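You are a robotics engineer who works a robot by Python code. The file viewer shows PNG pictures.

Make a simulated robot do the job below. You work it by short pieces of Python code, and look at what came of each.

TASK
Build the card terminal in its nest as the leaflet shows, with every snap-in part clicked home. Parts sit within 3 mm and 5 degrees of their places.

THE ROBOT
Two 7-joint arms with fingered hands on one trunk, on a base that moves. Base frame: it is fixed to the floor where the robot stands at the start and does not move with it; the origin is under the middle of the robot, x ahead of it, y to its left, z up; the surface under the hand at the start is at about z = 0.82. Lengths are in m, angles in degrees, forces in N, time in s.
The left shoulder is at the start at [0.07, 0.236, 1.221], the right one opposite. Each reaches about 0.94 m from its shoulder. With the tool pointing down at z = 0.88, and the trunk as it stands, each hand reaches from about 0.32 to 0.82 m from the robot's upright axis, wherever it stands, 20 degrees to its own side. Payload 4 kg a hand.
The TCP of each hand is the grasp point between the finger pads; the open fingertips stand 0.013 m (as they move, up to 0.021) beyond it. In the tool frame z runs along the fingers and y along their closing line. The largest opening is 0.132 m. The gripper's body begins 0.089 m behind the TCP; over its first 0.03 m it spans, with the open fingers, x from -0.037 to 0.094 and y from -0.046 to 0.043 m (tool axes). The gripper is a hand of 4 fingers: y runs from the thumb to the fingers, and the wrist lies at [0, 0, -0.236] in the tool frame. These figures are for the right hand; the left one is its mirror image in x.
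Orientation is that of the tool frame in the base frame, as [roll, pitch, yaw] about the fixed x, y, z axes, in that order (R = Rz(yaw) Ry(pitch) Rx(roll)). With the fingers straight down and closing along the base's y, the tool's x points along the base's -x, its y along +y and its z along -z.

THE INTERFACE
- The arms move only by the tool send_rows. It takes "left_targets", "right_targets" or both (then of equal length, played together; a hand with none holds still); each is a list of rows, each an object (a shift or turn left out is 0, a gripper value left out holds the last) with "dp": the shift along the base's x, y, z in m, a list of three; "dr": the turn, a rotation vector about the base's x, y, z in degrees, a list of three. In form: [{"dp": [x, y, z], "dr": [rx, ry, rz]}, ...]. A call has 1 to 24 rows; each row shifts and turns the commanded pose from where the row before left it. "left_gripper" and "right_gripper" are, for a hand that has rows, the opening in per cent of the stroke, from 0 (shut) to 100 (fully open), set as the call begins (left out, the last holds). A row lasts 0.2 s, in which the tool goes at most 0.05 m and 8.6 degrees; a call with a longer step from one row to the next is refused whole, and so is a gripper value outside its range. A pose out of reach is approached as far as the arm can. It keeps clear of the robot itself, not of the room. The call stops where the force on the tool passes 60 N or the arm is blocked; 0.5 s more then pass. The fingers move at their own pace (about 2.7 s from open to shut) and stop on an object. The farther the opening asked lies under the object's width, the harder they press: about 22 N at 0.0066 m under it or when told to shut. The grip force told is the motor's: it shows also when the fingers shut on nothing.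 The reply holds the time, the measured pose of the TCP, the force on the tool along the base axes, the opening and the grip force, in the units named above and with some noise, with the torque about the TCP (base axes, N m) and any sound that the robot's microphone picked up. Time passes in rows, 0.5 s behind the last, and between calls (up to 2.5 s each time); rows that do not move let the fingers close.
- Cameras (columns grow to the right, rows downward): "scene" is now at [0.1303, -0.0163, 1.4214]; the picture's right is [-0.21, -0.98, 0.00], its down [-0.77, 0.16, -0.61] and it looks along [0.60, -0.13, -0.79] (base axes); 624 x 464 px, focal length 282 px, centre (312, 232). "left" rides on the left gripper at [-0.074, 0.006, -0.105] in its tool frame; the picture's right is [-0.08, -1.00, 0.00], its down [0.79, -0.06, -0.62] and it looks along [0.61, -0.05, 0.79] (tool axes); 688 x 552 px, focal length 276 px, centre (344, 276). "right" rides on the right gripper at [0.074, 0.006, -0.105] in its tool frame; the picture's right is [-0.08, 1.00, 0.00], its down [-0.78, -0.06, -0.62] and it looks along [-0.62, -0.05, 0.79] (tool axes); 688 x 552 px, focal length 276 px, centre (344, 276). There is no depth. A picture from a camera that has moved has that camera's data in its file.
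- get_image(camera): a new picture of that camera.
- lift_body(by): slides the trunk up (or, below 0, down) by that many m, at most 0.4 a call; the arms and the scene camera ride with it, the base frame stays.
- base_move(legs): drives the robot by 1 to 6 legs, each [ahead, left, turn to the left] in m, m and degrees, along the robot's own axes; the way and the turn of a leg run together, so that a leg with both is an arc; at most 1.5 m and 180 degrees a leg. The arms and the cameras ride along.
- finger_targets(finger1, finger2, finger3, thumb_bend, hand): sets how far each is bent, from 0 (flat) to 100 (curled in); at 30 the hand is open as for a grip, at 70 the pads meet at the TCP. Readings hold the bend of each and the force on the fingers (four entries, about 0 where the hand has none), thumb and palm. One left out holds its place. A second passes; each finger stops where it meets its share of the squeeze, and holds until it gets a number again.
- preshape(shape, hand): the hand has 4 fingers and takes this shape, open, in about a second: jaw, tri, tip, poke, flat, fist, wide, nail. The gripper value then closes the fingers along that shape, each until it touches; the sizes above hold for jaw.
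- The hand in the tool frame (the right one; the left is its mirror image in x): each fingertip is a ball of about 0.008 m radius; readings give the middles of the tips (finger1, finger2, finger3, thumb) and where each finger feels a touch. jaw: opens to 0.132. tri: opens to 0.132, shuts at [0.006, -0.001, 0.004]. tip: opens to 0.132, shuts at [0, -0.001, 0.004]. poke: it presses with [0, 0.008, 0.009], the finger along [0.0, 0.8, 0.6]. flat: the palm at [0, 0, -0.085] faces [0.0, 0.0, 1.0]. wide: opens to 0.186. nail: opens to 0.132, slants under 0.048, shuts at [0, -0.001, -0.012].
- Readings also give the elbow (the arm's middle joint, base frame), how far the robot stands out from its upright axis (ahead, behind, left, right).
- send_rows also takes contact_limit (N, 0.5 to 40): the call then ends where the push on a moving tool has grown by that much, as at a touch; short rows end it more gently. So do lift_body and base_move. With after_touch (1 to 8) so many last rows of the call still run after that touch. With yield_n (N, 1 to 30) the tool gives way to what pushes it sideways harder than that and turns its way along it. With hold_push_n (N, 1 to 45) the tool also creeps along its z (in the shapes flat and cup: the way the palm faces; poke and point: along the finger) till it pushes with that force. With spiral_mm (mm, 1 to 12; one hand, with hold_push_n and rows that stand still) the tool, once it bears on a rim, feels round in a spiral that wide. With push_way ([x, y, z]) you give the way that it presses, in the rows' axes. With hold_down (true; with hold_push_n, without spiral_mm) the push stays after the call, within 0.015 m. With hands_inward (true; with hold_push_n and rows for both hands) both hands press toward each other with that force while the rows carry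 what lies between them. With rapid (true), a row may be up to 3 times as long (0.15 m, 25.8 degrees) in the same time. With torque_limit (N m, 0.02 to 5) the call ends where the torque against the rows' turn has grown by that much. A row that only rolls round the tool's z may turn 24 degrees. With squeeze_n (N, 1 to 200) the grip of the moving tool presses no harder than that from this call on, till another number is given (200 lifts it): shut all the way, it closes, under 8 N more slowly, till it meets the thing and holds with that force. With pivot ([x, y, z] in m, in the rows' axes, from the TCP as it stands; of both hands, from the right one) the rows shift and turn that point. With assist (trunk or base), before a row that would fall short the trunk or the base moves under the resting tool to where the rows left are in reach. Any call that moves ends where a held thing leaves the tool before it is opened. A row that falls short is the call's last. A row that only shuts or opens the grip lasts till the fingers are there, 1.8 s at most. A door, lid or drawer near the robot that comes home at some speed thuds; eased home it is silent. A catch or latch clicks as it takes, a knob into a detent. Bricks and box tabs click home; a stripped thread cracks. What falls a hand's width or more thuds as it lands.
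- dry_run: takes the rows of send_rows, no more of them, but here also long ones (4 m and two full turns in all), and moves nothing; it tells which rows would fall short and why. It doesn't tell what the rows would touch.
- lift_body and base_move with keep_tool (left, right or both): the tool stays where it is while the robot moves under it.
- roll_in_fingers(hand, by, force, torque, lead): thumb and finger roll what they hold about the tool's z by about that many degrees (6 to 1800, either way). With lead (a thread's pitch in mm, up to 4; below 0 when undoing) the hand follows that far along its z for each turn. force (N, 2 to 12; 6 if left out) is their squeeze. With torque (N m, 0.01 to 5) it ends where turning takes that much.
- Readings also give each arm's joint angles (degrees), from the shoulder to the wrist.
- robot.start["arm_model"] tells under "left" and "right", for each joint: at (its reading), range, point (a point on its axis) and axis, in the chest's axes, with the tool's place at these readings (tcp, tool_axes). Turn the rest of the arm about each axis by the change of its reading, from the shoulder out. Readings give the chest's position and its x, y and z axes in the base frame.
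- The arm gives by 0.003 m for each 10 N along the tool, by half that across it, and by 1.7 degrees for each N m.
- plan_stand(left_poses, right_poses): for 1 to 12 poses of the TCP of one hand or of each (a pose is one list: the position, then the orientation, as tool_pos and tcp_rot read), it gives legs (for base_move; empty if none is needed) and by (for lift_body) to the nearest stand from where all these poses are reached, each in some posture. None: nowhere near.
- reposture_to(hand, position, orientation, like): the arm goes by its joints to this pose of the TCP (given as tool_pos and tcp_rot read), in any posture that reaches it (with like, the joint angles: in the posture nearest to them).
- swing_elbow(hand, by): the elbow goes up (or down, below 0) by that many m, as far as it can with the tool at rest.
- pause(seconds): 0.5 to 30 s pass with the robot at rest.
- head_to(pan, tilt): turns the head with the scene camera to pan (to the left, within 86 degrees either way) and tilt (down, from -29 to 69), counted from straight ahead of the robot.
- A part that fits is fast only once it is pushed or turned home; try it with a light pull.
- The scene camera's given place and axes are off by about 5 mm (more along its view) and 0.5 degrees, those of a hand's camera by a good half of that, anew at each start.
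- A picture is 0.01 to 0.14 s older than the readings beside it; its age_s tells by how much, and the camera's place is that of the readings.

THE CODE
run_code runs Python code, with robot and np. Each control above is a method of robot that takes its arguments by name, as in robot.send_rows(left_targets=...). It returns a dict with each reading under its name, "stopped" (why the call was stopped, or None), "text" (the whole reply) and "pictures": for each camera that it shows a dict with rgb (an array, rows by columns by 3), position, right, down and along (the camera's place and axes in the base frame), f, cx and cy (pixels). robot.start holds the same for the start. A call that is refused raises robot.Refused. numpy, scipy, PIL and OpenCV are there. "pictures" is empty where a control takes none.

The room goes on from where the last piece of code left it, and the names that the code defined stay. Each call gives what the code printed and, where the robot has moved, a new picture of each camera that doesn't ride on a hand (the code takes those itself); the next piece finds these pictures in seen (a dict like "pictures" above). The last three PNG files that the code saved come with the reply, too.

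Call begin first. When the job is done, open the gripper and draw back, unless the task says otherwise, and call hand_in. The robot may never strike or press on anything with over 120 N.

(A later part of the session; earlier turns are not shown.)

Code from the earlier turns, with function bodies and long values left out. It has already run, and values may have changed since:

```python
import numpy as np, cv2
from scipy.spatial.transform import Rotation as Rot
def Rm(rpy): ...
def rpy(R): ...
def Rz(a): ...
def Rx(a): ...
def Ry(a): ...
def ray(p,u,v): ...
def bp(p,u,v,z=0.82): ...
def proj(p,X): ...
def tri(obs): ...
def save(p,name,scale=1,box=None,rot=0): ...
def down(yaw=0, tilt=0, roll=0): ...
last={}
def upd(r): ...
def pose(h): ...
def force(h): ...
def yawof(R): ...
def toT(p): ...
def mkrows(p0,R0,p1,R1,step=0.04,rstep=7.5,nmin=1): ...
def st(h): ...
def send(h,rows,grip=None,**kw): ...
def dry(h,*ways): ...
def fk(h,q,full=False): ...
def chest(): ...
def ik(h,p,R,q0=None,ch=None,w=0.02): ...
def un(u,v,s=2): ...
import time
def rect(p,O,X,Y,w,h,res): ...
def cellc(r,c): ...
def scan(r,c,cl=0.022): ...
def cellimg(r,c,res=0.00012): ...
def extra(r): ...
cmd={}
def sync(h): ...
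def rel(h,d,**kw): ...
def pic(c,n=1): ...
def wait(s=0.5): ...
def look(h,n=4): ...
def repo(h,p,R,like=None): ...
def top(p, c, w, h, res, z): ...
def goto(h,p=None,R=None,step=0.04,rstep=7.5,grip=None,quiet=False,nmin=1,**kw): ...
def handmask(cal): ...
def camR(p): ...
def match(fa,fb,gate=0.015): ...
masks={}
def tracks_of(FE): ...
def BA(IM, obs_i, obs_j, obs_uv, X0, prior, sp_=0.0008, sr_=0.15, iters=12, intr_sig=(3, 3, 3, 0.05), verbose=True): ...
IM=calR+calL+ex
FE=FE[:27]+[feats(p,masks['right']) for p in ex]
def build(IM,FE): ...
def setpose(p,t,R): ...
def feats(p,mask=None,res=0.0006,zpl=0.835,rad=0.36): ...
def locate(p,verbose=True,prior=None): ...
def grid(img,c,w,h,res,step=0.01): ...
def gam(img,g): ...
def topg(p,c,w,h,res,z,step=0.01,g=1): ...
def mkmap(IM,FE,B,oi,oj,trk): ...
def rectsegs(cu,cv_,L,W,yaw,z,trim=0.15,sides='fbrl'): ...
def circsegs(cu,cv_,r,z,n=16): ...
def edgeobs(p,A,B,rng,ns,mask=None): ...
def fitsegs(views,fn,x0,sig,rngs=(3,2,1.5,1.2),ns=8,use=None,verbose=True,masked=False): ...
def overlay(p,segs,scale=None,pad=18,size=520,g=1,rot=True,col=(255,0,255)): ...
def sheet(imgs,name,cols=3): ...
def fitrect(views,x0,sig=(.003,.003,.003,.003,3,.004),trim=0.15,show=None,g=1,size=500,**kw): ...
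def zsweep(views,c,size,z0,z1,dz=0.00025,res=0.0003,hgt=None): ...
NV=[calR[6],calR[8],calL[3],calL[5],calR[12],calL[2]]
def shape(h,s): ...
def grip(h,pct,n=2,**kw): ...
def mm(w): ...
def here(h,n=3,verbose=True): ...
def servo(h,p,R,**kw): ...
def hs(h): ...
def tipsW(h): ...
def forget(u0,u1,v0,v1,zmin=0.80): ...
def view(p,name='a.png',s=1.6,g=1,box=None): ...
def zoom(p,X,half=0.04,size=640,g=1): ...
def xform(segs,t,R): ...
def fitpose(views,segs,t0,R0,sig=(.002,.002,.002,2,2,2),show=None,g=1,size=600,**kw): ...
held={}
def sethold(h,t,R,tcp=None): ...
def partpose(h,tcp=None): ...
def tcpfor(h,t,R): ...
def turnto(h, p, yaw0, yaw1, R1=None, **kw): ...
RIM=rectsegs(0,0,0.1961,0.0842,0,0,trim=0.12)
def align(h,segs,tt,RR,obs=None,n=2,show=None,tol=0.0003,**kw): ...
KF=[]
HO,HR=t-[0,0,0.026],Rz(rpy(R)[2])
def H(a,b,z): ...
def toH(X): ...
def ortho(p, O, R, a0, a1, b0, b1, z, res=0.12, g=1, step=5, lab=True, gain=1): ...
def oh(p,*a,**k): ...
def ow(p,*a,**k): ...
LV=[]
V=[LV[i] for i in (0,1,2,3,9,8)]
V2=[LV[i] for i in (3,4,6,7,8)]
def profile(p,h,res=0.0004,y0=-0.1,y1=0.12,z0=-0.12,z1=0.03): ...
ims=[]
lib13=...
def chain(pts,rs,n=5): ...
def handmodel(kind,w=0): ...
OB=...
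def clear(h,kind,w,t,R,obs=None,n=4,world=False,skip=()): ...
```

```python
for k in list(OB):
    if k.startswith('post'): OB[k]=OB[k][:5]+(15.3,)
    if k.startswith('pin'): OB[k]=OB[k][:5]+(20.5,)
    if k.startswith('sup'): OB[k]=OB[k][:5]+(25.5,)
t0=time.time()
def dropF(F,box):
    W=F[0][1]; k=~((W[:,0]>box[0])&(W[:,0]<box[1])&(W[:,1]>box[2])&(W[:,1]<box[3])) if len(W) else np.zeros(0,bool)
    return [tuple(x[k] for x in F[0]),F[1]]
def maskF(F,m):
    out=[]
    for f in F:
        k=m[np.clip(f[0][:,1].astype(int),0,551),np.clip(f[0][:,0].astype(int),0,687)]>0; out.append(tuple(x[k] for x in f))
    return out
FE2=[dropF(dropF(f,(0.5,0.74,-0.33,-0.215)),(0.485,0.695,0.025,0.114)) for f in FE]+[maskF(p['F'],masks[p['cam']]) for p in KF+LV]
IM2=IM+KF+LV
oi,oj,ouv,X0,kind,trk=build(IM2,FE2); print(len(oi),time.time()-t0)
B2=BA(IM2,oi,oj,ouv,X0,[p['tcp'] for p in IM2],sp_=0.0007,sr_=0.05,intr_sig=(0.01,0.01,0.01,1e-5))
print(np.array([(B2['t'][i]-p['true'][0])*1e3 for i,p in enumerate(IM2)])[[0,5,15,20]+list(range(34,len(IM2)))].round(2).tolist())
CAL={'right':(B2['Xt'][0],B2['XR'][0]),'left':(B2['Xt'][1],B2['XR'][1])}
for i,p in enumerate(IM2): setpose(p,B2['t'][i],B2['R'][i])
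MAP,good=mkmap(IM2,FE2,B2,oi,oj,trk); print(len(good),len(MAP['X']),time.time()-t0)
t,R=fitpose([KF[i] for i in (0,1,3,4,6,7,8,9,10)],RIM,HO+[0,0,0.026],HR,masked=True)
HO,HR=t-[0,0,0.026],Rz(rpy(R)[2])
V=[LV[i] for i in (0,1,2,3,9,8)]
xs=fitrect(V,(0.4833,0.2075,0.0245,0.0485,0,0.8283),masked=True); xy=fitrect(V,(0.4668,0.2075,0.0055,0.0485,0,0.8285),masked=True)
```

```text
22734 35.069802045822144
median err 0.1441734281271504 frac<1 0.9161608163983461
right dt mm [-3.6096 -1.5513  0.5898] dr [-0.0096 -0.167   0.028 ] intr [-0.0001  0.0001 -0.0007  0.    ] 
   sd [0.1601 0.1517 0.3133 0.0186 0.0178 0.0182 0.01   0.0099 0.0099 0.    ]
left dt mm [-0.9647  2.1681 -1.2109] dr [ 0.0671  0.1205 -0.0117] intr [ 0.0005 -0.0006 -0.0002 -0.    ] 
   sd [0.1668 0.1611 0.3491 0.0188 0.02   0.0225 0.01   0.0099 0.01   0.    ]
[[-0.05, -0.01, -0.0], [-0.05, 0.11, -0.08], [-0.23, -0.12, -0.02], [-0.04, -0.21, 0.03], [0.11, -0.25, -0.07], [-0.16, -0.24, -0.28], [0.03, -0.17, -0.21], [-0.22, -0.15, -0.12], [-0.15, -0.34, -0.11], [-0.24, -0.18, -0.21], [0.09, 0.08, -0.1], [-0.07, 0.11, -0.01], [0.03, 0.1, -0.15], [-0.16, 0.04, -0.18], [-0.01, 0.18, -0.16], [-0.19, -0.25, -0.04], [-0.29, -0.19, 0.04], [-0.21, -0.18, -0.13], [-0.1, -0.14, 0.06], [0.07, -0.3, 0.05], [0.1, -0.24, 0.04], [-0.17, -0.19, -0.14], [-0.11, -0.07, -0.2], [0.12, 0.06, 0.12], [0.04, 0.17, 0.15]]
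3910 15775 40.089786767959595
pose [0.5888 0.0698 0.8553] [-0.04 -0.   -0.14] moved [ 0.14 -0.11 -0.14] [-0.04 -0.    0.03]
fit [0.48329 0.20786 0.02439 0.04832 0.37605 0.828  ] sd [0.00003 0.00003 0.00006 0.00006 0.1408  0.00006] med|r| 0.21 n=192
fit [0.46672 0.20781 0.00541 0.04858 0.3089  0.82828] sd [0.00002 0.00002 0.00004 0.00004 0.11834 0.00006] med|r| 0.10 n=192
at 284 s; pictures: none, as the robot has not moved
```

```python
ZT=0.8195
def R_(a,b,L,W,z,trim=0.15,sides='fbrl'): return rectsegs(a/1e3,b/1e3,L/1e3,W/1e3,0,z/1e3,trim,sides)
CARD=R_(3.1,0,24.4,48.3,8.5)+R_(-13.5,0,5.4,48.6,8.8,sides='blr')
cardP=np.array([0.4802,0.20785,ZT]); cardR=Rz(0.35)
shape('left','jaw'); shape('left','tip'); grip('left',mm(42),8); hs('left')
p=servo('left',cardP+[0,0,0.04],down(90.35))
t,R=fitpose([p],CARD,cardP,cardR,sig=(.002,.002,0,0,0,2))
WOB={'roll':(536,595,211,241,820,853),'stand':(535,594,202,252,820,826),'scrap':(470,635,265,435,820,852),'table':(440,970,-350,490,800,819.5)}
print(clear('left','tip',42,cardP+[0,0,0.016],down(90.35),WOB,world=True))
goto('left',cardP+[0,0,0.022],down(90.35),step=0.005,contact_limit=2.5)
p=here('left')
r=goto('left',cardP+[0,0,0.011],down(90.35),step=0.001,contact_limit=2)
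p=here('left'); hs('left'); print((p['true'][0]-cardP)*1e3); print([l for l in r['text'].split('\n') if 'left' in l and 'touch' in l])
view(p,g=0.7)
```

```text
left tip w 0.0433 gf 0.0 ff [0.0, 0.0, 0.1, 0.0, 0.0, 0.0] tips [[-23.6, 99.9, -9.6], [0.4, 29.0, 5.2], [23.0, 100.5, -9.5], [0.0, -30.8, 4.3]]
locate: in 22/27 corr [-0.09  0.49 -0.73] [0.02 0.02 0.01] sd [0.19 0.19 0.23] tcp [0.4804 0.2072 0.8594] [-0.18 -0.02 90.11]
pose [0.4802 0.2078 0.8195] [0.   0.   0.02] moved [ 0.03 -0.06  0.  ] [ 0.    0.   -0.33]
[(0.0, 'fnail', 'table'), (1.7, 'tnail', 'table'), (3.4, 'f2', 'table'), (3.4, 'thumb', 'table')]
left t=293.6 pos [0.4785 0.2067 0.8417] rot [-0.1  0.1 90.6] F [-1.4 -1.  -0.4] w 0.0433 gf 0.2 stop None
locate: in 0/17 corr [ 0.33  0.32 -0.11] [ 0.   -0.    0.01] sd [0.64 0.66 0.62] tcp [0.4788 0.2068 0.8418] [-0.2   0.1  90.61]
   >> stopped in row 11 (left hand): the force on the tool changed by as much as was asked; the commanded pose now lies on the row's line, as far along as the tool got
left t=296.8 pos [0.4797 0.2085 0.8349] rot [-0.1  0.1 90.6] F [0.1 1.3 1.1] w 0.042 gf 0.0 stop stopped in row 11 (left hand): the force on the tool changed by as much as was asked; the commanded pose now lies on the row's line, as far along as the tool got
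locate: in 5/11 corr [ 0.15  0.04 -0.48] [0.01 0.01 0.  ] sd [0.25 0.33 0.34] tcp [0.4799 0.2085 0.8344] [-0.09  0.09 90.6 ]
    left tip w 0.0422 gf 0.0 ff [0.0, 1.2, 0.0, 0.0, 0.0, 0.1] tips [[-23.6, 99.9, -9.6], [0.8, 28.5, 5.8], [23.0, 100.5, -9.5], [0.5, -30.1, 2.8]]
[-0.3174  0.6933 14.9231]
['left_touch: [-, [0.0003, 0.029, 0.0152], -, -]']
at 297 s; pictures: scene, a.png
```

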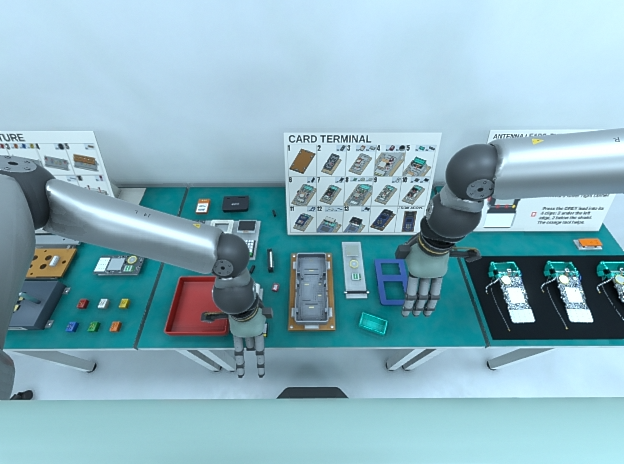

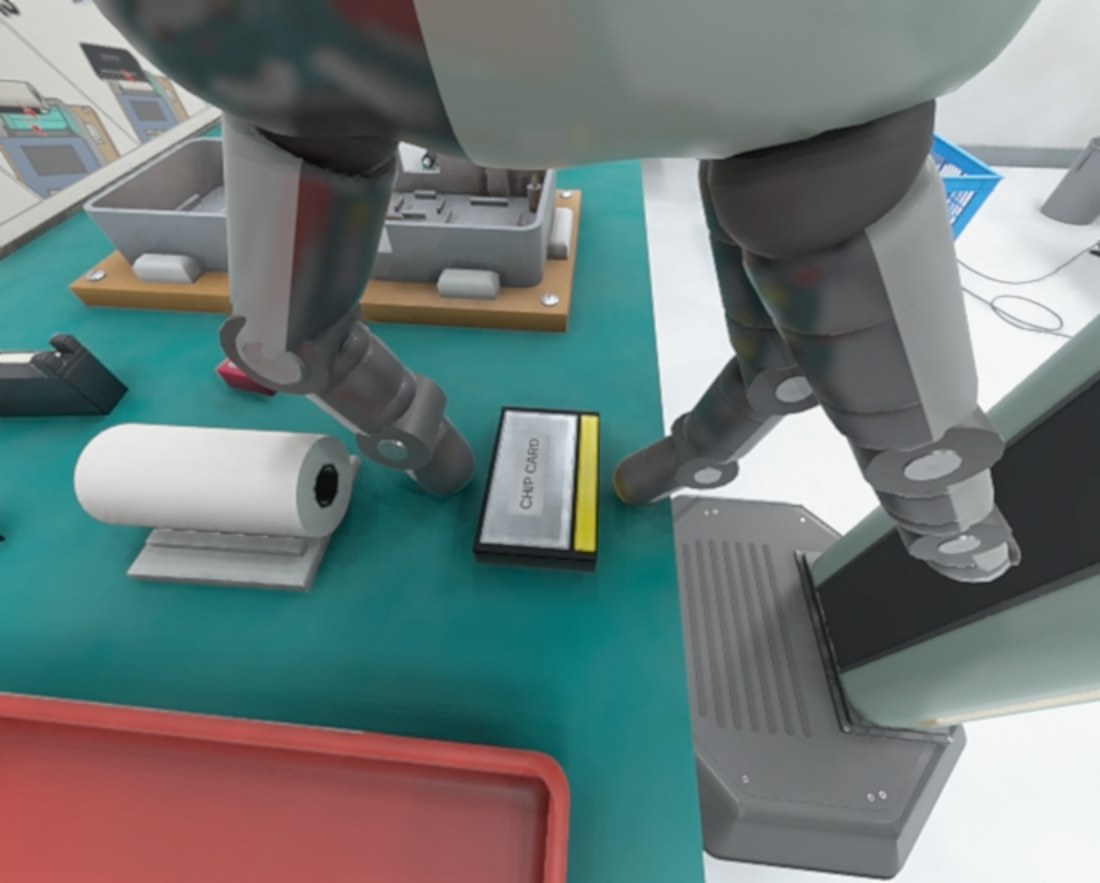

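```python
lib14 = r'''
def siftmatch(p,gate=10.0):
    F=feats(p,res=0.0005,zpl=0.83); p['F']=F
    uv=np.vstack([F[0][0],F[1][0]]); de=np.vstack([F[0][2],F[1][2]])
    idx=np.where((MAP['X']-p['position'])@p['along']>0.03)[0]; mu=proj(p,MAP['X'][idx]); k=(mu[:,0]>0)&(mu[:,0]<688)&(mu[:,1]>0)&(mu[:,1]<450); idx=idx[k]; mu=mu[k]
    P=[];Q=[]
    if len(idx) and len(uv):
        from scipy.spatial import cKDTree
        for i,nb in enumerate(cKDTree(mu).query_ball_point(uv,gate)):
            if not nb: continue
            j=idx[nb]; d=np.linalg.norm(MAP['D'][j]-de[i],axis=1); b=d.argmin()
            if d[b]<220: P.append(MAP['X'][j[b]]);Q.append(uv[i])
    return np.array(P).reshape(-1,3),np.array(Q).reshape(-1,2)
def fingermask(p):
    h=p['cam']; m=np.full((552,688),255,np.uint8); m[436:]=0
    sh=p.get('shape','tip'); xt,xr=CAL[h]
    if sh=='wide': return masks[h]
    kind=sh if sh in('tip','jaw','poke') else 'tip'
    for nm,S in handmodel(kind,p['w']*1000+2).items():
        if nm in('palm','cam'): continue
        d=(S[:,:3]/1000-xt)@xr
        for q,r in zip(d,S[:,3]):
            if q[2]>0.01:
                c=q[:2]/q[2]*276.1+[344,276]; cv2.circle(m,(int(c[0]),int(c[1])),int((r+2)/1000*276.1*np.linalg.norm(q)/q[2]**2+2),0,-1)
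    return m
STATIC={}
def locate(p,verbose=True,prior=None,segs=None):
    t0,R0=prior if prior is not None else p['tcp']
    setpose(p,t0,R0); P,Q=siftmatch(p); p['mask']=fingermask(p)
    xt,xr=CAL[p['cam']]
    def mod(x,P):
        R=Rot.from_rotvec(x[3:]).as_matrix()@R0; d=(P-(t0+x[:3]+R@xt))@(R@xr); return d[:,:2]/d[:,2:]*276.1+[344,276]
    sg=np.array([0.0008]*3+[np.radians(0.05)]*3); x=np.zeros(6); Hh=np.diag(1/sg**2); e=np.zeros(0)
    if len(P)>=3:
        f=mod(x,P); J=np.stack([(mod(np.eye(6)[k]*1e-6,P)-f)/1e-6 for k in range(3)],2); r=Q-f
        rs=np.random.default_rng(0); best=(-1e9,None)
        for it in range(200):
            k=rs.choice(len(P),2,replace=False); A=J[k].reshape(4,3); y=np.linalg.solve(A.T@A/0.25+np.eye(3)/0.0008**2,A.T@r[k].ravel()/0.25)
            sc=np.exp(-0.5*(np.linalg.norm(J@y-r,axis=1)/0.6)**2).sum()-0.15*(y@y)/0.0008**2
            if sc>best[0]: best=(sc,y)
        if best[0]>3: x[:3]=best[1]
    S=[s for v in STATIC.values() for s in v]+(segs or [])
    ne=0
    for rng,s in (((1.5,1.0),(1.2,0.6),(1.0,0.5)) if np.any(x) else ((4,3),(2.5,1.5),(1.5,0.8),(1.0,0.5))):
        setpose(p,t0+x[:3],Rot.from_rotvec(x[3:]).as_matrix()@R0); EX=[];EU=[];EN=[];EW=[]
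        for A,B in S:
            if np.linalg.norm((A+B)/2-p['position'])>0.33: continue
            o=edgeobs(p,A,B,rng,int(np.clip(np.linalg.norm(B-A)/0.006,3,12)),p['mask'])
            if o is not None and len(o[0]): EX.append(A+(B-A)*o[0][:,None]);EU.append(o[1]);EN.append(np.tile(o[2],(len(o[0]),1)));EW.append(o[3])
        if EX: EX,EU,EN,EW=map(np.concatenate,(EX,EU,EN,EW))
        def res(x): return np.r_[(mod(x,P)-Q).ravel(),((mod(x,EX)-EU)*EN).sum(1) if len(EX) else []]
        if len(P)+len(EX)==0: break
        for it in range(4):
            r=res(x); e=np.linalg.norm(r[:2*len(P)].reshape(-1,2),axis=1); ee=np.abs(r[2*len(P):])
            w=np.r_[np.repeat(1/(1+(e/s)**2)/0.6,2),(EW/(1+(ee/s)**2)/0.6) if len(EX) else []]
            J=np.stack([(res(x+np.eye(6)[k]*1e-6)-r)/1e-6*w for k in range(6)],1)
            Hh=J.T@J+np.diag(1/sg**2); x-=np.linalg.solve(Hh,J.T@(r*w)+x/sg**2)
        ne=int((ee<0.5).sum()); nE=len(ee)
    setpose(p,t0+x[:3],Rot.from_rotvec(x[3:]).as_matrix()@R0)
    p['nin']=int((e<0.8).sum())+ne//2; p['sd']=np.sqrt(np.diag(np.linalg.inv(Hh)))[:3]*1e3
    if verbose: print(p['cam'],'loc: pts %d/%d edges %d'%((e<0.8).sum(),len(e),ne),'corr',(x[:3]*1e3).round(1),'sd',p['sd'].round(2),'tcp',p['true'][0],yawof(p['true'][1]).round(2))
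    return p
def here(h,n=3,verbose=True,segs=None):
    p=look(h,n); p['shape']=last[h+'_shape']; p['w']=last[h+'_grip_width']; locate(p,verbose,segs=segs)
    cmd[h]=(p['true'][0].copy(),p['true'][1].copy())
    return p
def servo(h,p,R,segs=None,**kw):
    goto(h,p,R,quiet=True,**kw); q=here(h,2,False,segs)
    goto(h,p,R,quiet=True,step=0.01); return here(h,segs=segs)
def touch(h,r=None):
    t=(r or last)['text']; print('   ',[l for l in t.split('\n') if l.startswith(h) and ('touch' in l or 'mean' in l)])
'''
open('lib14.py','w').write(lib14); exec(lib14)
def segH(a0,b0,a1,b1,z): return (H(a0,b0,z),H(a1,b1,z))
def setstatic():
    STATIC['rim']=[segH(-88,s*42.1,-36,s*42.1,26) for s in(1,-1)]+[segH(-10,s*42.1,88,s*42.1,26) for s in(1,-1)]+[segH(s*98.05,-32,s*98.05,32,26) for s in(1,-1)]
setstatic()
xn=fitrect(NV,(0.589,0.0694,0.2205,0.118,0,0.830),masked=True,trim=0.03)
STATIC['nest']=rectsegs(*xn,trim=0.02)
STATIC['pads']=xform(R_(-52.7,0,2.8,12.2,3)+R_(12.0,13.1,2.8,12.2,3)+R_(53.3,0,2.8,12.2,3)+R_(86.3,0,2.8,12.2,3),HO,HR)
p=here('left',segs=xform(CARD,cardP,cardR))
goto('left',cardP+[0,0,0.0153],down(90.35),quiet=True)
r=grip('left',0,10,squeeze_n=6); hs('left'); touch('left'); st('left')
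rel('left',[0,0,0.012],step=0.003); hs('left'); touch('left')
p=here('left')
t,R=fitpose([p],CARD,cardP+[0,0,0.012],cardR,sig=(.002,.002,.002,5,5,5),show='a.png',g=0.7,rngs=(5,3,2,1.2)); sethold('left',t,R); print(held['left'][0])
```

```text
fit [ 0.58927  0.06947  0.2227   0.11831 -0.09377  0.82907] sd [0.00006 0.00004 0.00014 0.00007 0.03273 0.00007] med|r| 0.13 n=160
left loc: pts 8/13 edges 71 corr [ 0.5 -0.3 -0.5] sd [0.07 0.16 0.19] tcp [0.4806 0.2083 0.834 ] [-0.17  0.09 90.63]
    left tip w 0.0298 gf 5.9 ff [0.0, 5.6, 0.0, 0.1, 5.4, 0.0] tips [[-23.0, 78.0, 3.9], [0.5, 22.1, 5.2], [23.6, 77.6, 4.2], [-0.1, -24.7, 3.1]]
    ['left_mean force: [-0.13, -0.11, 0.79]', 'left_touch: [-, [0.0001, 0.0162, 0.0054], -, [0.0002, -0.0184, 0.006]]']
left t=301.1 pos [0.4795 0.2081 0.8349] rot [-0.   0.1 90.2] F [ 0.6 -0.3  0.3] w 0.0298 gf 5.9 stop None
left t=302.6 pos [0.4805 0.2071 0.8461] rot [-0.   0.1 90.2] F [ 0.7 -0.6 -0.3] w 0.0298 gf 6.1 stop None
    left tip w 0.0298 gf 6.1 ff [0.0, 5.2, 0.0, 0.0, 4.7, 0.1] tips [[-23.0, 78.0, 3.9], [0.5, 22.1, 5.2], [23.6, 77.6, 4.2], [-0.1, -24.7, 3.1]]
    ['left_touch: [-, [0.0001, 0.0157, 0.0056], -, [0.0001, -0.0181, 0.0063]]']
left loc: pts 8/11 edges 63 corr [0.2 0.3 0.3] sd [0.15 0.27 0.2 ] tcp [0.4802 0.2074 0.8466] [-0.01 -0.   90.21]
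pose [0.4802 0.2069 0.8317] [-0.34  0.97  0.17] moved [-0.01 -0.94  0.16] [-0.34  0.97 -0.18]
[ 0.0005 -0.      0.0149]
at 303 s; pictures: scene, a.png
```

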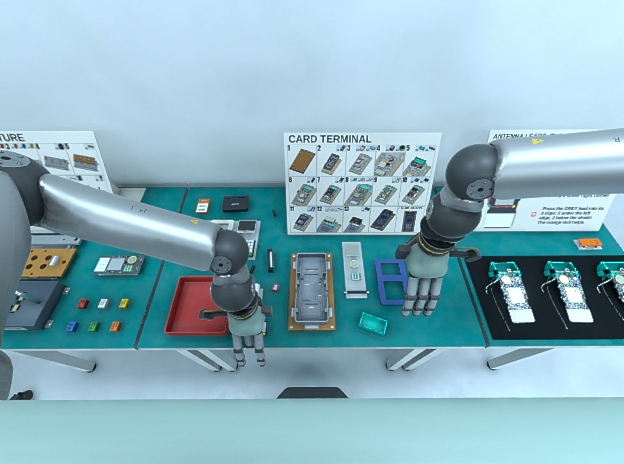

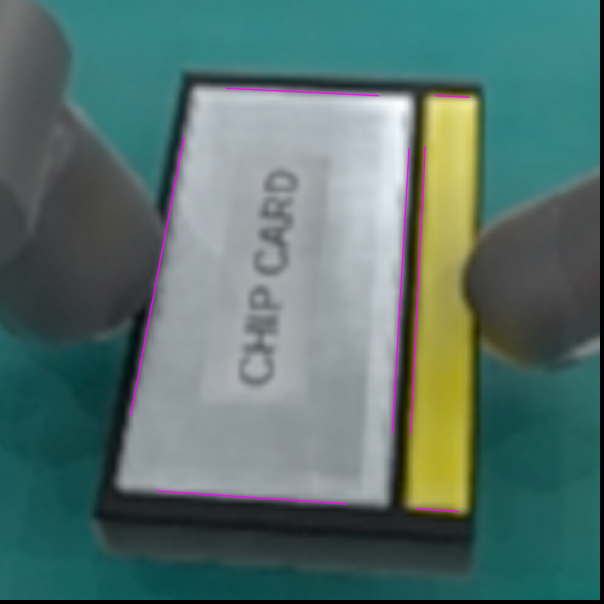

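```python
rel('left',[0,0,-0.0095],step=0.003)
for w in (20,26,28):
    r=grip('left',mm(w),8); print(w,last['left_bend']); hs('left')
```

```text
left t=304.3 pos [0.4807 0.208  0.8373] rot [ 0.1  0.  90.2] F [-1.2 -0.2 -0.5] w 0.0298 gf 5.7 stop None
20 [27.0, 61.0, 27.0, 61.0]
    left tip w 0.0293 gf 6.3 ff [0.1, 4.8, 0.1, 0.0, 4.5, 0.0] tips [[-23.0, 78.0, 3.9], [0.5, 22.1, 5.2], [23.6, 77.6, 4.2], [-0.1, -24.7, 3.1]]
26 [27.0, 61.0, 27.0, 61.0]
    left tip w 0.0293 gf 6.0 ff [0.0, 4.9, 0.0, 0.1, 4.5, 0.0] tips [[-23.0, 78.0, 3.9], [0.5, 22.1, 5.2], [23.6, 77.6, 4.2], [-0.1, -24.7, 3.1]]
28 [26.0, 61.0, 26.0, 61.0]
    left tip w 0.0298 gf 5.7 ff [0.1, 5.3, 0.1, 0.1, 4.9, 0.0] tips [[-23.0, 78.3, 3.1], [0.2, 23.6, 4.7], [22.6, 77.6, 2.9], [-0.3, -24.6, 2.4]]
at 310 s; pictures: scene
```

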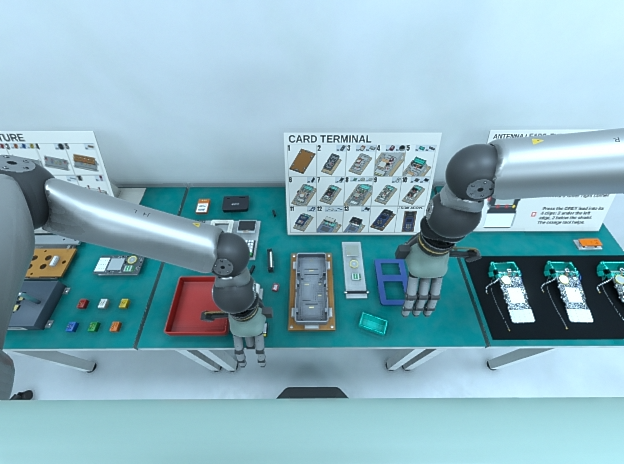

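```python
for i in range(2):
    r=upd(robot.finger_targets(finger1=0,finger3=0,hand='left')); extra(r); print(last['left_bend']); hs('left')
wait(2); print(last['left_bend']); hs('left')
```

```text
[16.0, 61.0, 16.0, 61.0]
    left fingers w 0.1007 gf 5.4 ff [0.1, 5.3, 0.1, 0.1, 4.9, 0.0] tips [[-23.0, 89.0, -1.7], [0.2, 23.6, 4.7], [23.5, 89.2, -1.9], [-0.3, -24.6, 2.4]]
[7.0, 61.0, 7.0, 61.0]
    left fingers w 0.109 gf 5.6 ff [0.0, 5.3, 0.0, 0.0, 4.9, 0.1] tips [[-23.0, 96.6, -9.2], [0.2, 23.6, 4.7], [23.5, 98.0, -9.3], [-0.3, -24.6, 2.4]]
[6.0, 61.0, 6.0, 61.0]
    left fingers w 0.1106 gf 5.2 ff [0.0, 5.3, 0.0, 0.0, 4.9, 0.0] tips [[-23.3, 97.8, -9.4], [0.2, 23.6, 4.7], [23.2, 97.7, -9.5], [-0.3, -24.6, 2.4]]
at 314 s; pictures: scene
```

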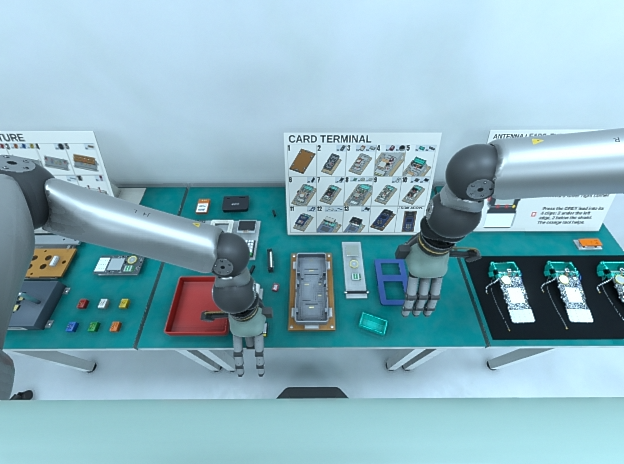

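```python
def idleup(h,n=3):
    for i in range(n):
        r=upd(robot.finger_targets(finger1=0,finger3=0,hand=h)); extra(r)
        if max(last[h+'_bend'][0],last[h+'_bend'][2])<3: break
def here(h,n=3,verbose=True,segs=None):
    p=look(h,n); p['shape']=last[h+'_shape']; tp=p['tips']
    p['w']=tp[1,1]-tp[3,1]-0.0165; locate(p,verbose,segs=segs)
    cmd[h]=(p['true'][0].copy(),p['true'][1].copy())
    return p
def hpose(t,R): print('   in housing: a,b,z',toH(t).round(2),'rpy',rpy(HR.T@R).round(1))
def align(h,segs,tt,RR,obs=None,n=2,show=None,tol=0.0003,rot=True,step=0.006,sig=(.001,.001,.001,2,2,2),**kw):
    for i in range(n):
        tp,TR=tcpfor(h,tt,RR)
        if not rot:
            dy=rpy(RR@partpose(h)[1].T)[2]; TR=Rz(dy)@cmd[h][1]; tp=np.array(tt)-TR@held[h][0]
        goto(h,tp,TR,step=step,quiet=True)
        p=here(h,3,False); V=[p]
        if obs: V.append(here(obs,3,False))
        t,R=fitpose(V,segs,*partpose(h),show=show,sig=sig,**kw); sethold(h,t,R)
        print('  err mm',((t-tt)*1e3).round(2),'nin',[v['nin'] for v in V],'sd',p['sd'].round(2)); hpose(t,R)
        if np.linalg.norm((t-tt)[:2])<tol: break
    return V
idleup('left',1)
rel('left',[0,0,0.015],step=0.005,quiet=True); rel('left',[0,0,0.05],step=0.015,quiet=True)
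forget(0.455,0.505,0.175,0.24)
shape('right','wide'); goto('right',[0.56,-0.06,0.94],down(90))
goto('left',*tcpfor('left',H(-45,0,55),HR),step=0.02); hs('left')
V=align('left',CARD,H(-45,0,30),HR,'right',show='a.png',g=0.7,size=700,n=2)
view(V[0],'b.png',g=0.7)
print(clear('left','tip',38,*tcpfor('left',H(-45,0,5.5),HR)))
```

```text
right t=318.8 pos [ 0.5587 -0.0592  0.9392] rot [ 0.2  0.  89.7] F [0.2 0.  0.6] w 0.1854 gf 0.0 stop None
left t=321.5 pos [0.5426 0.0727 0.8999] rot [-0.7 -0.4 90.1] F [ 0.1  0.4 -0.8] w 0.1142 gf 4.8 stop None
    left fingers w 0.1142 gf 4.8 ff [0.1, 5.1, 0.0, 0.1, 4.5, 0.0] tips [[-23.0, 102.4, -11.6], [0.2, 23.6, 4.7], [22.7, 101.6, -11.3], [-0.3, -24.6, 2.4]]
pose [0.5442 0.0713 0.8598] [ 0.3  -0.46  0.09] moved [-0.22  0.09 -0.07] [ 0.28 -0.73  0.03]
  err mm [0.41 1.32 0.47] nin [163, 237] sd [0.08 0.06 0.1 ]
   in housing: a,b,z [-44.59   1.32  30.47] rpy [ 0.3 -0.5  0.2]
pose [0.5442 0.0705 0.8587] [ 0.27  0.31 -0.48] moved [-0.07 -0.   -0.02] [ 0.03  0.17 -0.08]
  err mm [ 0.37  0.55 -0.59] nin [165, 250] sd [0.08 0.06 0.1 ]
   in housing: a,b,z [-44.63   0.55  29.41] rpy [ 0.3  0.3 -0.3]
[(1.4, 'fnail', 'floor'), (2.4, 'f2', 'wallN'), (3.4, 'tnail', 'floor'), (4.4, 'fnail', 'nest')]
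at 325 s; pictures: scene, a.png, b.png
```

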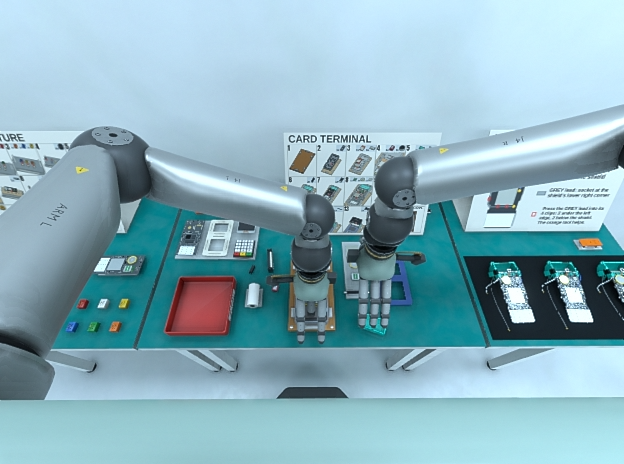

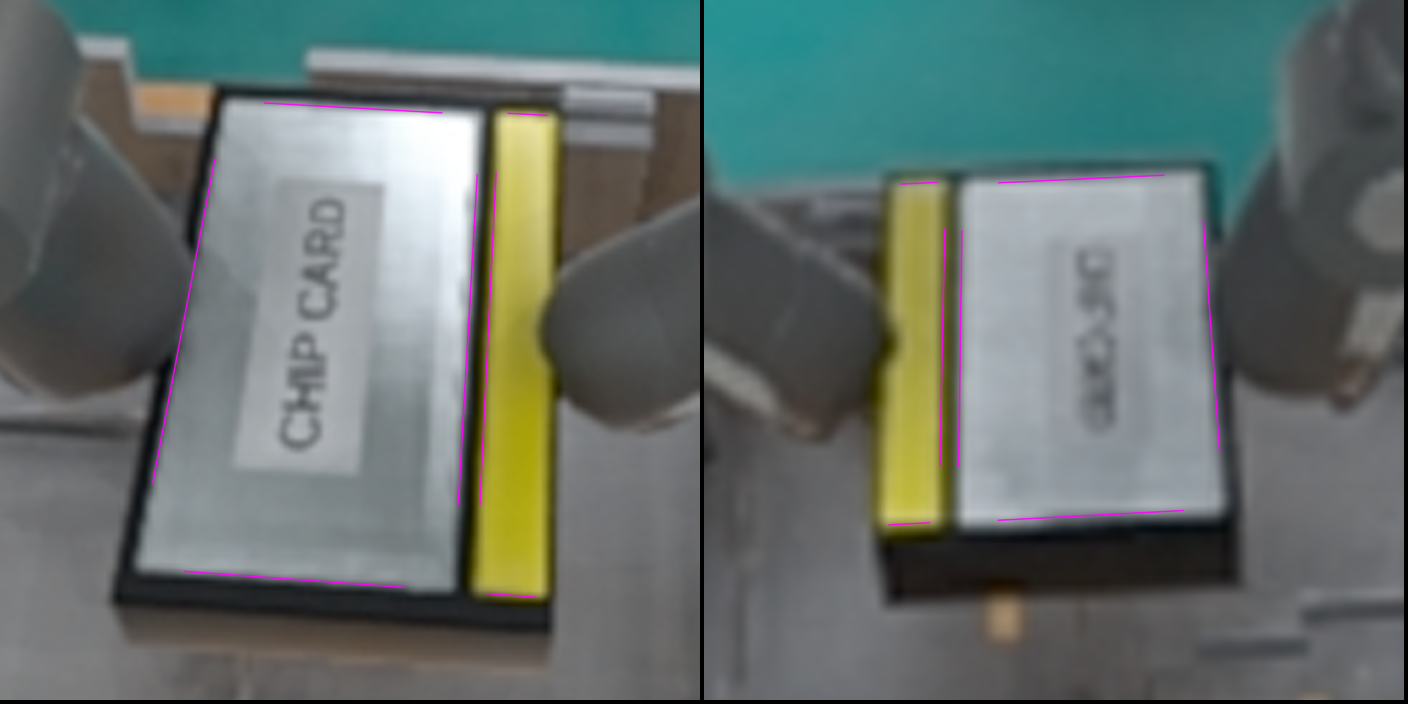

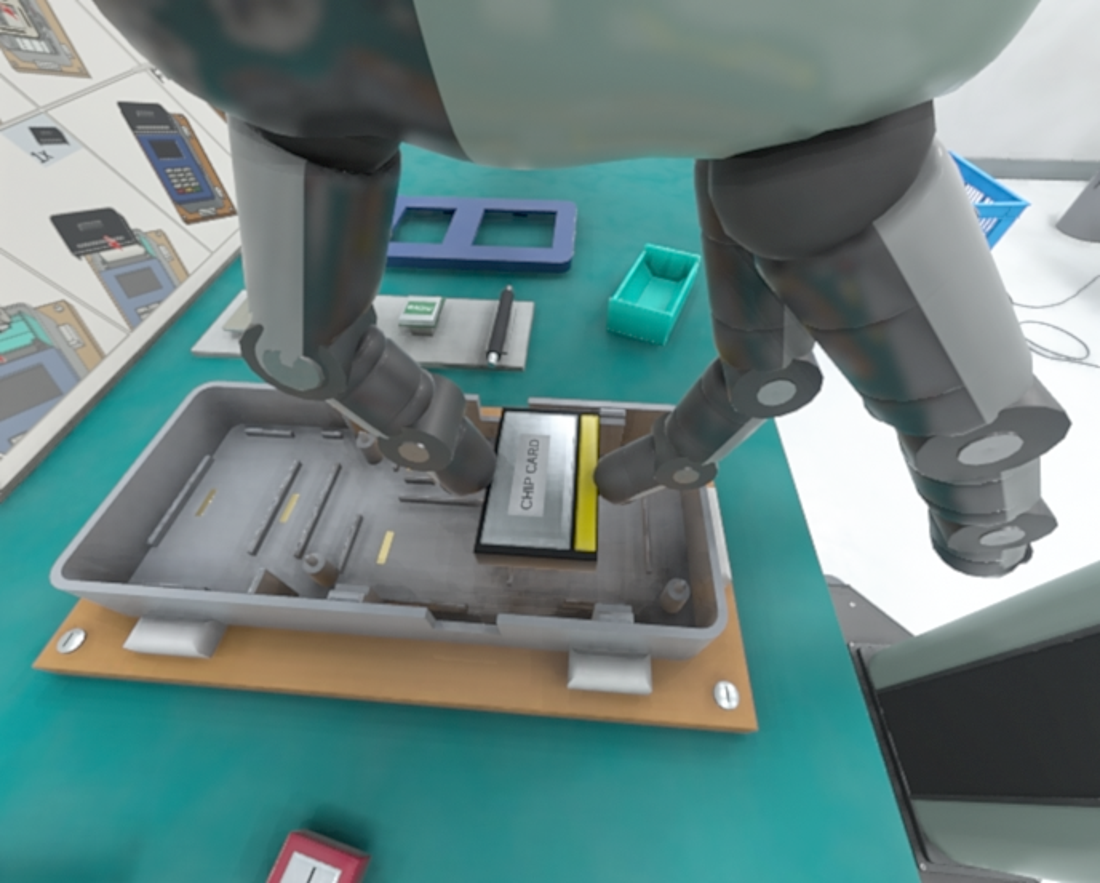

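```python
goto('left',*tcpfor('left',H(-45,-0.1,10),HR),step=0.004,contact_limit=2.5)
p=here('left'); V=align('left',CARD,H(-45,-0.1,9),HR,'right',n=3,tol=0.0004)
r=goto('left',*tcpfor('left',H(-45,-0.1,3),HR),step=0.001,contact_limit=1.5); hs('left'); touch('left')
p=here('left'); q=here('right',3,False); t,R=fitpose([p,q],CARD,*partpose('left'),show='a.png',g=0.7,size=700); sethold('left',t,R); hpose(t,R)
```

```text
left t=326.7 pos [0.5434 0.0692 0.8551] rot [-0.4  0.1 90.3] F [ 0.4 -0.  -0.3] w 0.1138 gf 4.2 stop None
left loc: pts 68/93 edges 100 corr [ 0.4  0.8 -0.6] sd [0.07 0.06 0.09] tcp [0.5436 0.07   0.8546] [-0.46  0.11 90.16]
pose [0.5435 0.0702 0.8383] [-0.02 -0.01  0.01] moved [ 0.    0.02 -0.03] [ 0.12  0.03 -0.07]
  err mm [-0.3   0.36  0.  ] nin [116, 232] sd [0.07 0.06 0.09]
   in housing: a,b,z [-45.3    0.26   9.  ] rpy [-0.  -0.   0.1]
pose [0.5445 0.0696 0.8375] [-0.08 -0.2  -0.45] moved [ 0.04 -0.05 -0.06] [-0.09 -0.23  0.07]
  err mm [ 0.74 -0.23 -0.77] nin [113, 231] sd [0.08 0.06 0.09]
   in housing: a,b,z [-44.26  -0.33   8.23] rpy [-0.1 -0.2 -0.3]
pose [0.5434 0.0696 0.839 ] [ 0.2  -0.01  0.04] moved [-0.01  0.22  0.31] [ 0.18  0.2  -0.03]
  err mm [-0.43 -0.2   0.64] nin [112, 223] sd [0.08 0.06 0.1 ]
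   in housing: a,b,z [-45.43  -0.3    9.64] rpy [ 0.2 -0.   0.2]
   >> stopped in row 6 (left hand): the force on the tool changed by as much as was asked; the commanded pose now lies on the row's line, as far along as the tool got
left t=333.2 pos [0.5432 0.0713 0.8513] rot [-0.5  0.  90.2] F [0.4 0.7 0.3] w 0.1137 gf 5.1 stop stopped in row 6 (left hand): the force on the tool changed by as much as was asked; the commanded pose now lies on the row's line, as far along as the tool got
    left fingers w 0.1137 gf 5.1 ff [0.1, 5.5, 0.1, 0.0, 5.4, 0.0] tips [[-23.0, 102.4, -11.6], [0.2, 23.6, 4.7], [22.7, 101.6, -11.3], [-0.3, -24.6, 2.4]]
    ['left_touch: [-, [0.0008, 0.0167, 0.005], -, [-0.0008, -0.0166, 0.006]]']
left loc: pts 61/77 edges 86 corr [ 0.7 -0.9  0.3] sd [0.08 0.07 0.1 ] tcp [0.5439 0.0704 0.8516] [-0.45 -0.02 90.17]
pose [0.5436 0.0701 0.8368] [ 0.21 -0.02 -0.  ] moved [-0.15 -0.03  0.05] [ 0.02  0.01 -0.06]
   in housing: a,b,z [-45.16   0.2    7.5 ] rpy [ 0.2 -0.   0.1]
at 334 s; pictures: scene, a.png
```

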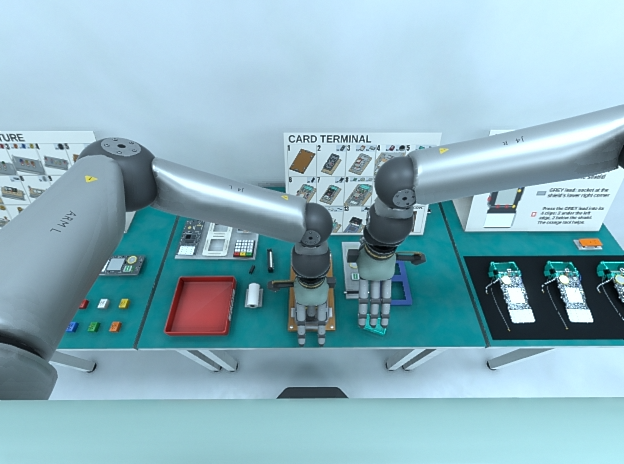

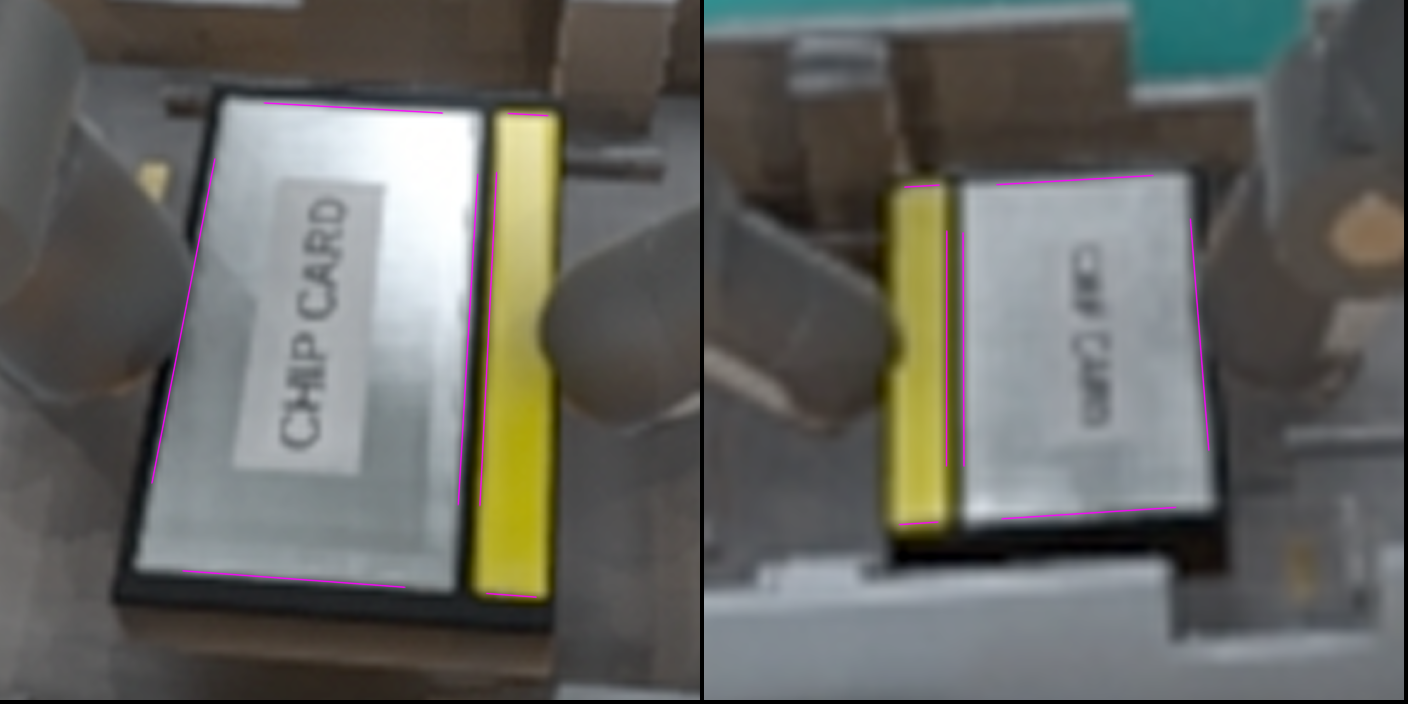

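```python
goto('right',[0.56,-0.10,0.96],down(90),quiet=True)
shape('right','jaw'); shape('right','tip'); grip('right',mm(34),8); hs('right'); print(last['right_bend'])
r=upd(robot.finger_targets(finger1=0,finger3=0,hand='right')); hs('right')
r=grip('right',mm(40),1); hs('right'); print(last['right_bend'],last['time'])
r=grip('right',mm(40),3); hs('right'); print(last['right_bend'],last['time'])
for k in range(4):
    r=upd(robot.finger_targets(finger1=100,finger3=100,hand='right')); hs('right'); print(last['right_bend'])
view(pic('right'),'a.png',1.2)
```

```text
right tip w 0.0351 gf 0.1 ff [0.0, 0.1, 0.0, 0.0, 0.1, 0.0] tips [[22.8, 102.2, -10.2], [-0.1, 25.2, 5.3], [-22.9, 100.3, -11.0], [-0.4, -26.6, 3.1]]
[2.0, 60.0, 2.0, 59.0]
    right fingers w 0.1154 gf 0.0 ff [0.0, 0.1, 0.0, 0.0, 0.1, 0.0] tips [[22.8, 102.2, -10.2], [-0.1, 25.2, 5.3], [-23.4, 104.1, -13.2], [-0.4, -26.6, 3.1]]
    right tip w 0.0402 gf 0.0 ff [0.1, 0.0, 0.0, 0.0, 0.1, 0.1] tips [[22.8, 102.2, -10.2], [0.4, 27.8, 5.0], [-23.0, 102.9, -13.8], [0.6, -29.9, 4.0]]
[2.0, 58.0, 1.0, 58.0] 342.3
    right tip w 0.0404 gf 0.1 ff [0.0, 0.1, 0.0, 0.1, 0.0, 0.0] tips [[22.8, 102.2, -10.2], [0.4, 27.8, 5.0], [-23.0, 102.9, -13.8], [0.6, -29.9, 4.0]]
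[2.0, 58.0, 1.0, 58.0] 343.0
    right fingers w 0.0954 gf 0.1 ff [0.0, 0.0, 0.0, 0.0, 0.1, 0.1] tips [[23.0, 78.2, 5.2], [0.4, 27.8, 5.0], [-22.6, 80.6, 3.4], [0.6, -29.9, 4.0]]
[25.0, 58.0, 24.0, 58.0]
    right fingers w 0.073 gf 0.0 ff [0.0, 0.1, 0.1, 0.0, 0.0, 0.0] tips [[23.0, 55.4, 13.4], [0.4, 27.8, 5.0], [-23.0, 53.6, 11.6], [0.6, -29.9, 4.0]]
[40.0, 58.0, 41.0, 58.0]
    right fingers w 0.0478 gf 0.0 ff [0.0, 0.1, 0.0, 0.0, 0.1, 0.0] tips [[22.9, 26.5, 14.1], [0.4, 27.8, 5.0], [-23.2, 24.2, 11.2], [0.6, -29.9, 4.0]]
[55.0, 58.0, 58.0, 58.0]
    right fingers w 0.0236 gf 0.1 ff [0.1, 0.0, 0.0, 0.0, 0.0, 0.1] tips [[23.1, 0.8, 6.4], [0.4, 27.8, 5.0], [-23.2, -1.2, 1.6], [-0.1, -29.4, 3.7]]
[72.0, 58.0, 74.0, 58.0]
at 348 s; pictures: scene, a.png
```

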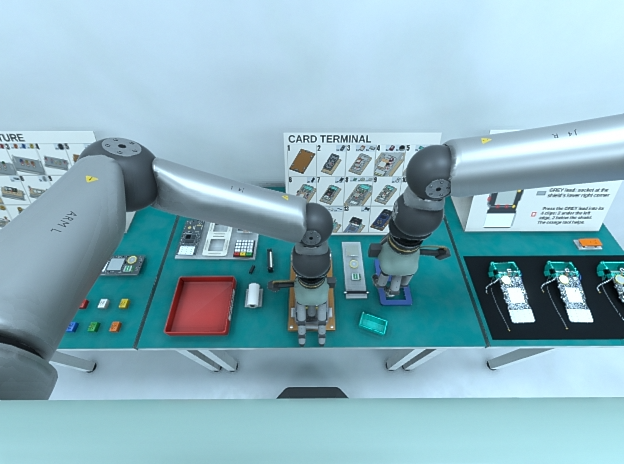

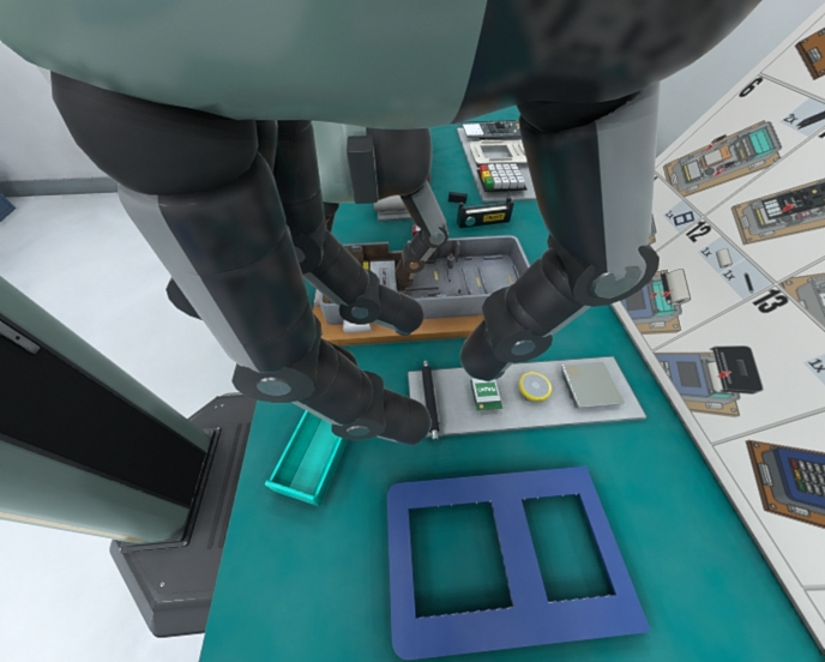

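```python
r=grip('left',mm(37),4); hs('left'); touch('left')
p=here('left',3,False); t,R=fitpose([p],CARD,*partpose('left'),sig=(.002,.002,.002,5,5,5),rngs=(5,3,2,1.2)); hpose(t,R)
rel('left',[0.001,0,0.03],step=0.004)
for k in range(3):
    r=upd(robot.finger_targets(finger1=100,finger3=100,hand='right')); hs('right'); print(last['right_bend'])
view(pic('right'),'b.png',1.2)
shape('right','jaw'); wait(2); hs('right'); shape('right','wide')
goto('right',[0.56,-0.06,0.94],down(90),quiet=True)
p=here('left'); q=here('right',3,False); t,R=fitpose([p,q],CARD,t,R,sig=(.002,.002,.002,5,5,5),show='a.png',g=0.7,size=700); hpose(t,R)
```

```text
left tip w 0.0368 gf 0.1 ff [0.1, 0.0, 0.1, 0.1, 0.0, 0.1] tips [[-22.1, 102.9, -11.8], [-0.9, 25.6, 5.3], [23.3, 102.8, -12.5], [-0.2, -28.1, 2.4]]
    ['left_mean force: [-0.03, -0.05, 0.43]']
pose [0.5444 0.0643 0.8295] [ -6.59 -15.26   1.15] moved [ 0.94 -5.4  -6.72] [ -6.6  -15.25   0.28]
   in housing: a,b,z [-44.32  -5.61   0.16] rpy [ -6.6 -15.3   1.3]
left t=352.8 pos [0.5448 0.07   0.8832] rot [-0.5  0.  90.2] F [ 0.5 -0.1 -0.3] w 0.0368 gf 0.0 stop None
    right fingers w 0.0279 gf 0.2 ff [0.1, 0.0, 0.0, 0.0, 0.1, 0.0] tips [[22.8, -23.0, -32.0], [0.4, 27.8, 5.0], [-23.1, -21.9, -43.4], [-0.1, -29.4, 3.7]]
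[94.0, 58.0, 99.0, 37.0]
    right fingers w 0.0366 gf 0.1 ff [0.0, 0.0, 0.0, 0.0, 0.0, 0.1] tips [[23.4, -21.6, -42.1], [0.4, 27.8, 5.0], [-23.7, -21.9, -44.1], [-0.1, -29.4, 3.7]]
[99.0, 58.0, 100.0, 37.0]
    right fingers w 0.0381 gf 0.0 ff [0.0, 0.1, 0.0, 0.1, 0.1, 0.0] tips [[22.7, -21.9, -44.5], [0.4, 27.8, 5.0], [-23.7, -21.9, -44.1], [-0.1, -29.4, 3.7]]
[100.0, 58.0, 100.0, 37.0]
    right jaw w 0.1315 gf 0.1 ff [0.1, 0.0, 0.0, 0.1, 0.1, 0.1] tips [[22.9, 74.1, 4.9], [-0.5, 73.3, 4.5], [-23.5, 74.1, 4.7], [-0.8, -76.6, 3.6]]
left loc: pts 128/161 edges 66 corr [-0.8 -0.  -0.6] sd [0.09 0.09 0.11] tcp [0.5447 0.0707 0.8818] [-0.48  0.   90.14]
pose [0.5442 0.0654 0.83  ] [ -6.45 -15.94   1.58] moved [-0.25  1.08  0.49] [ 0.15 -0.68  0.47]
   in housing: a,b,z [-44.58  -4.53   0.65] rpy [ -6.5 -15.9   1.7]
at 362 s; pictures: scene, b.png, a.png
```

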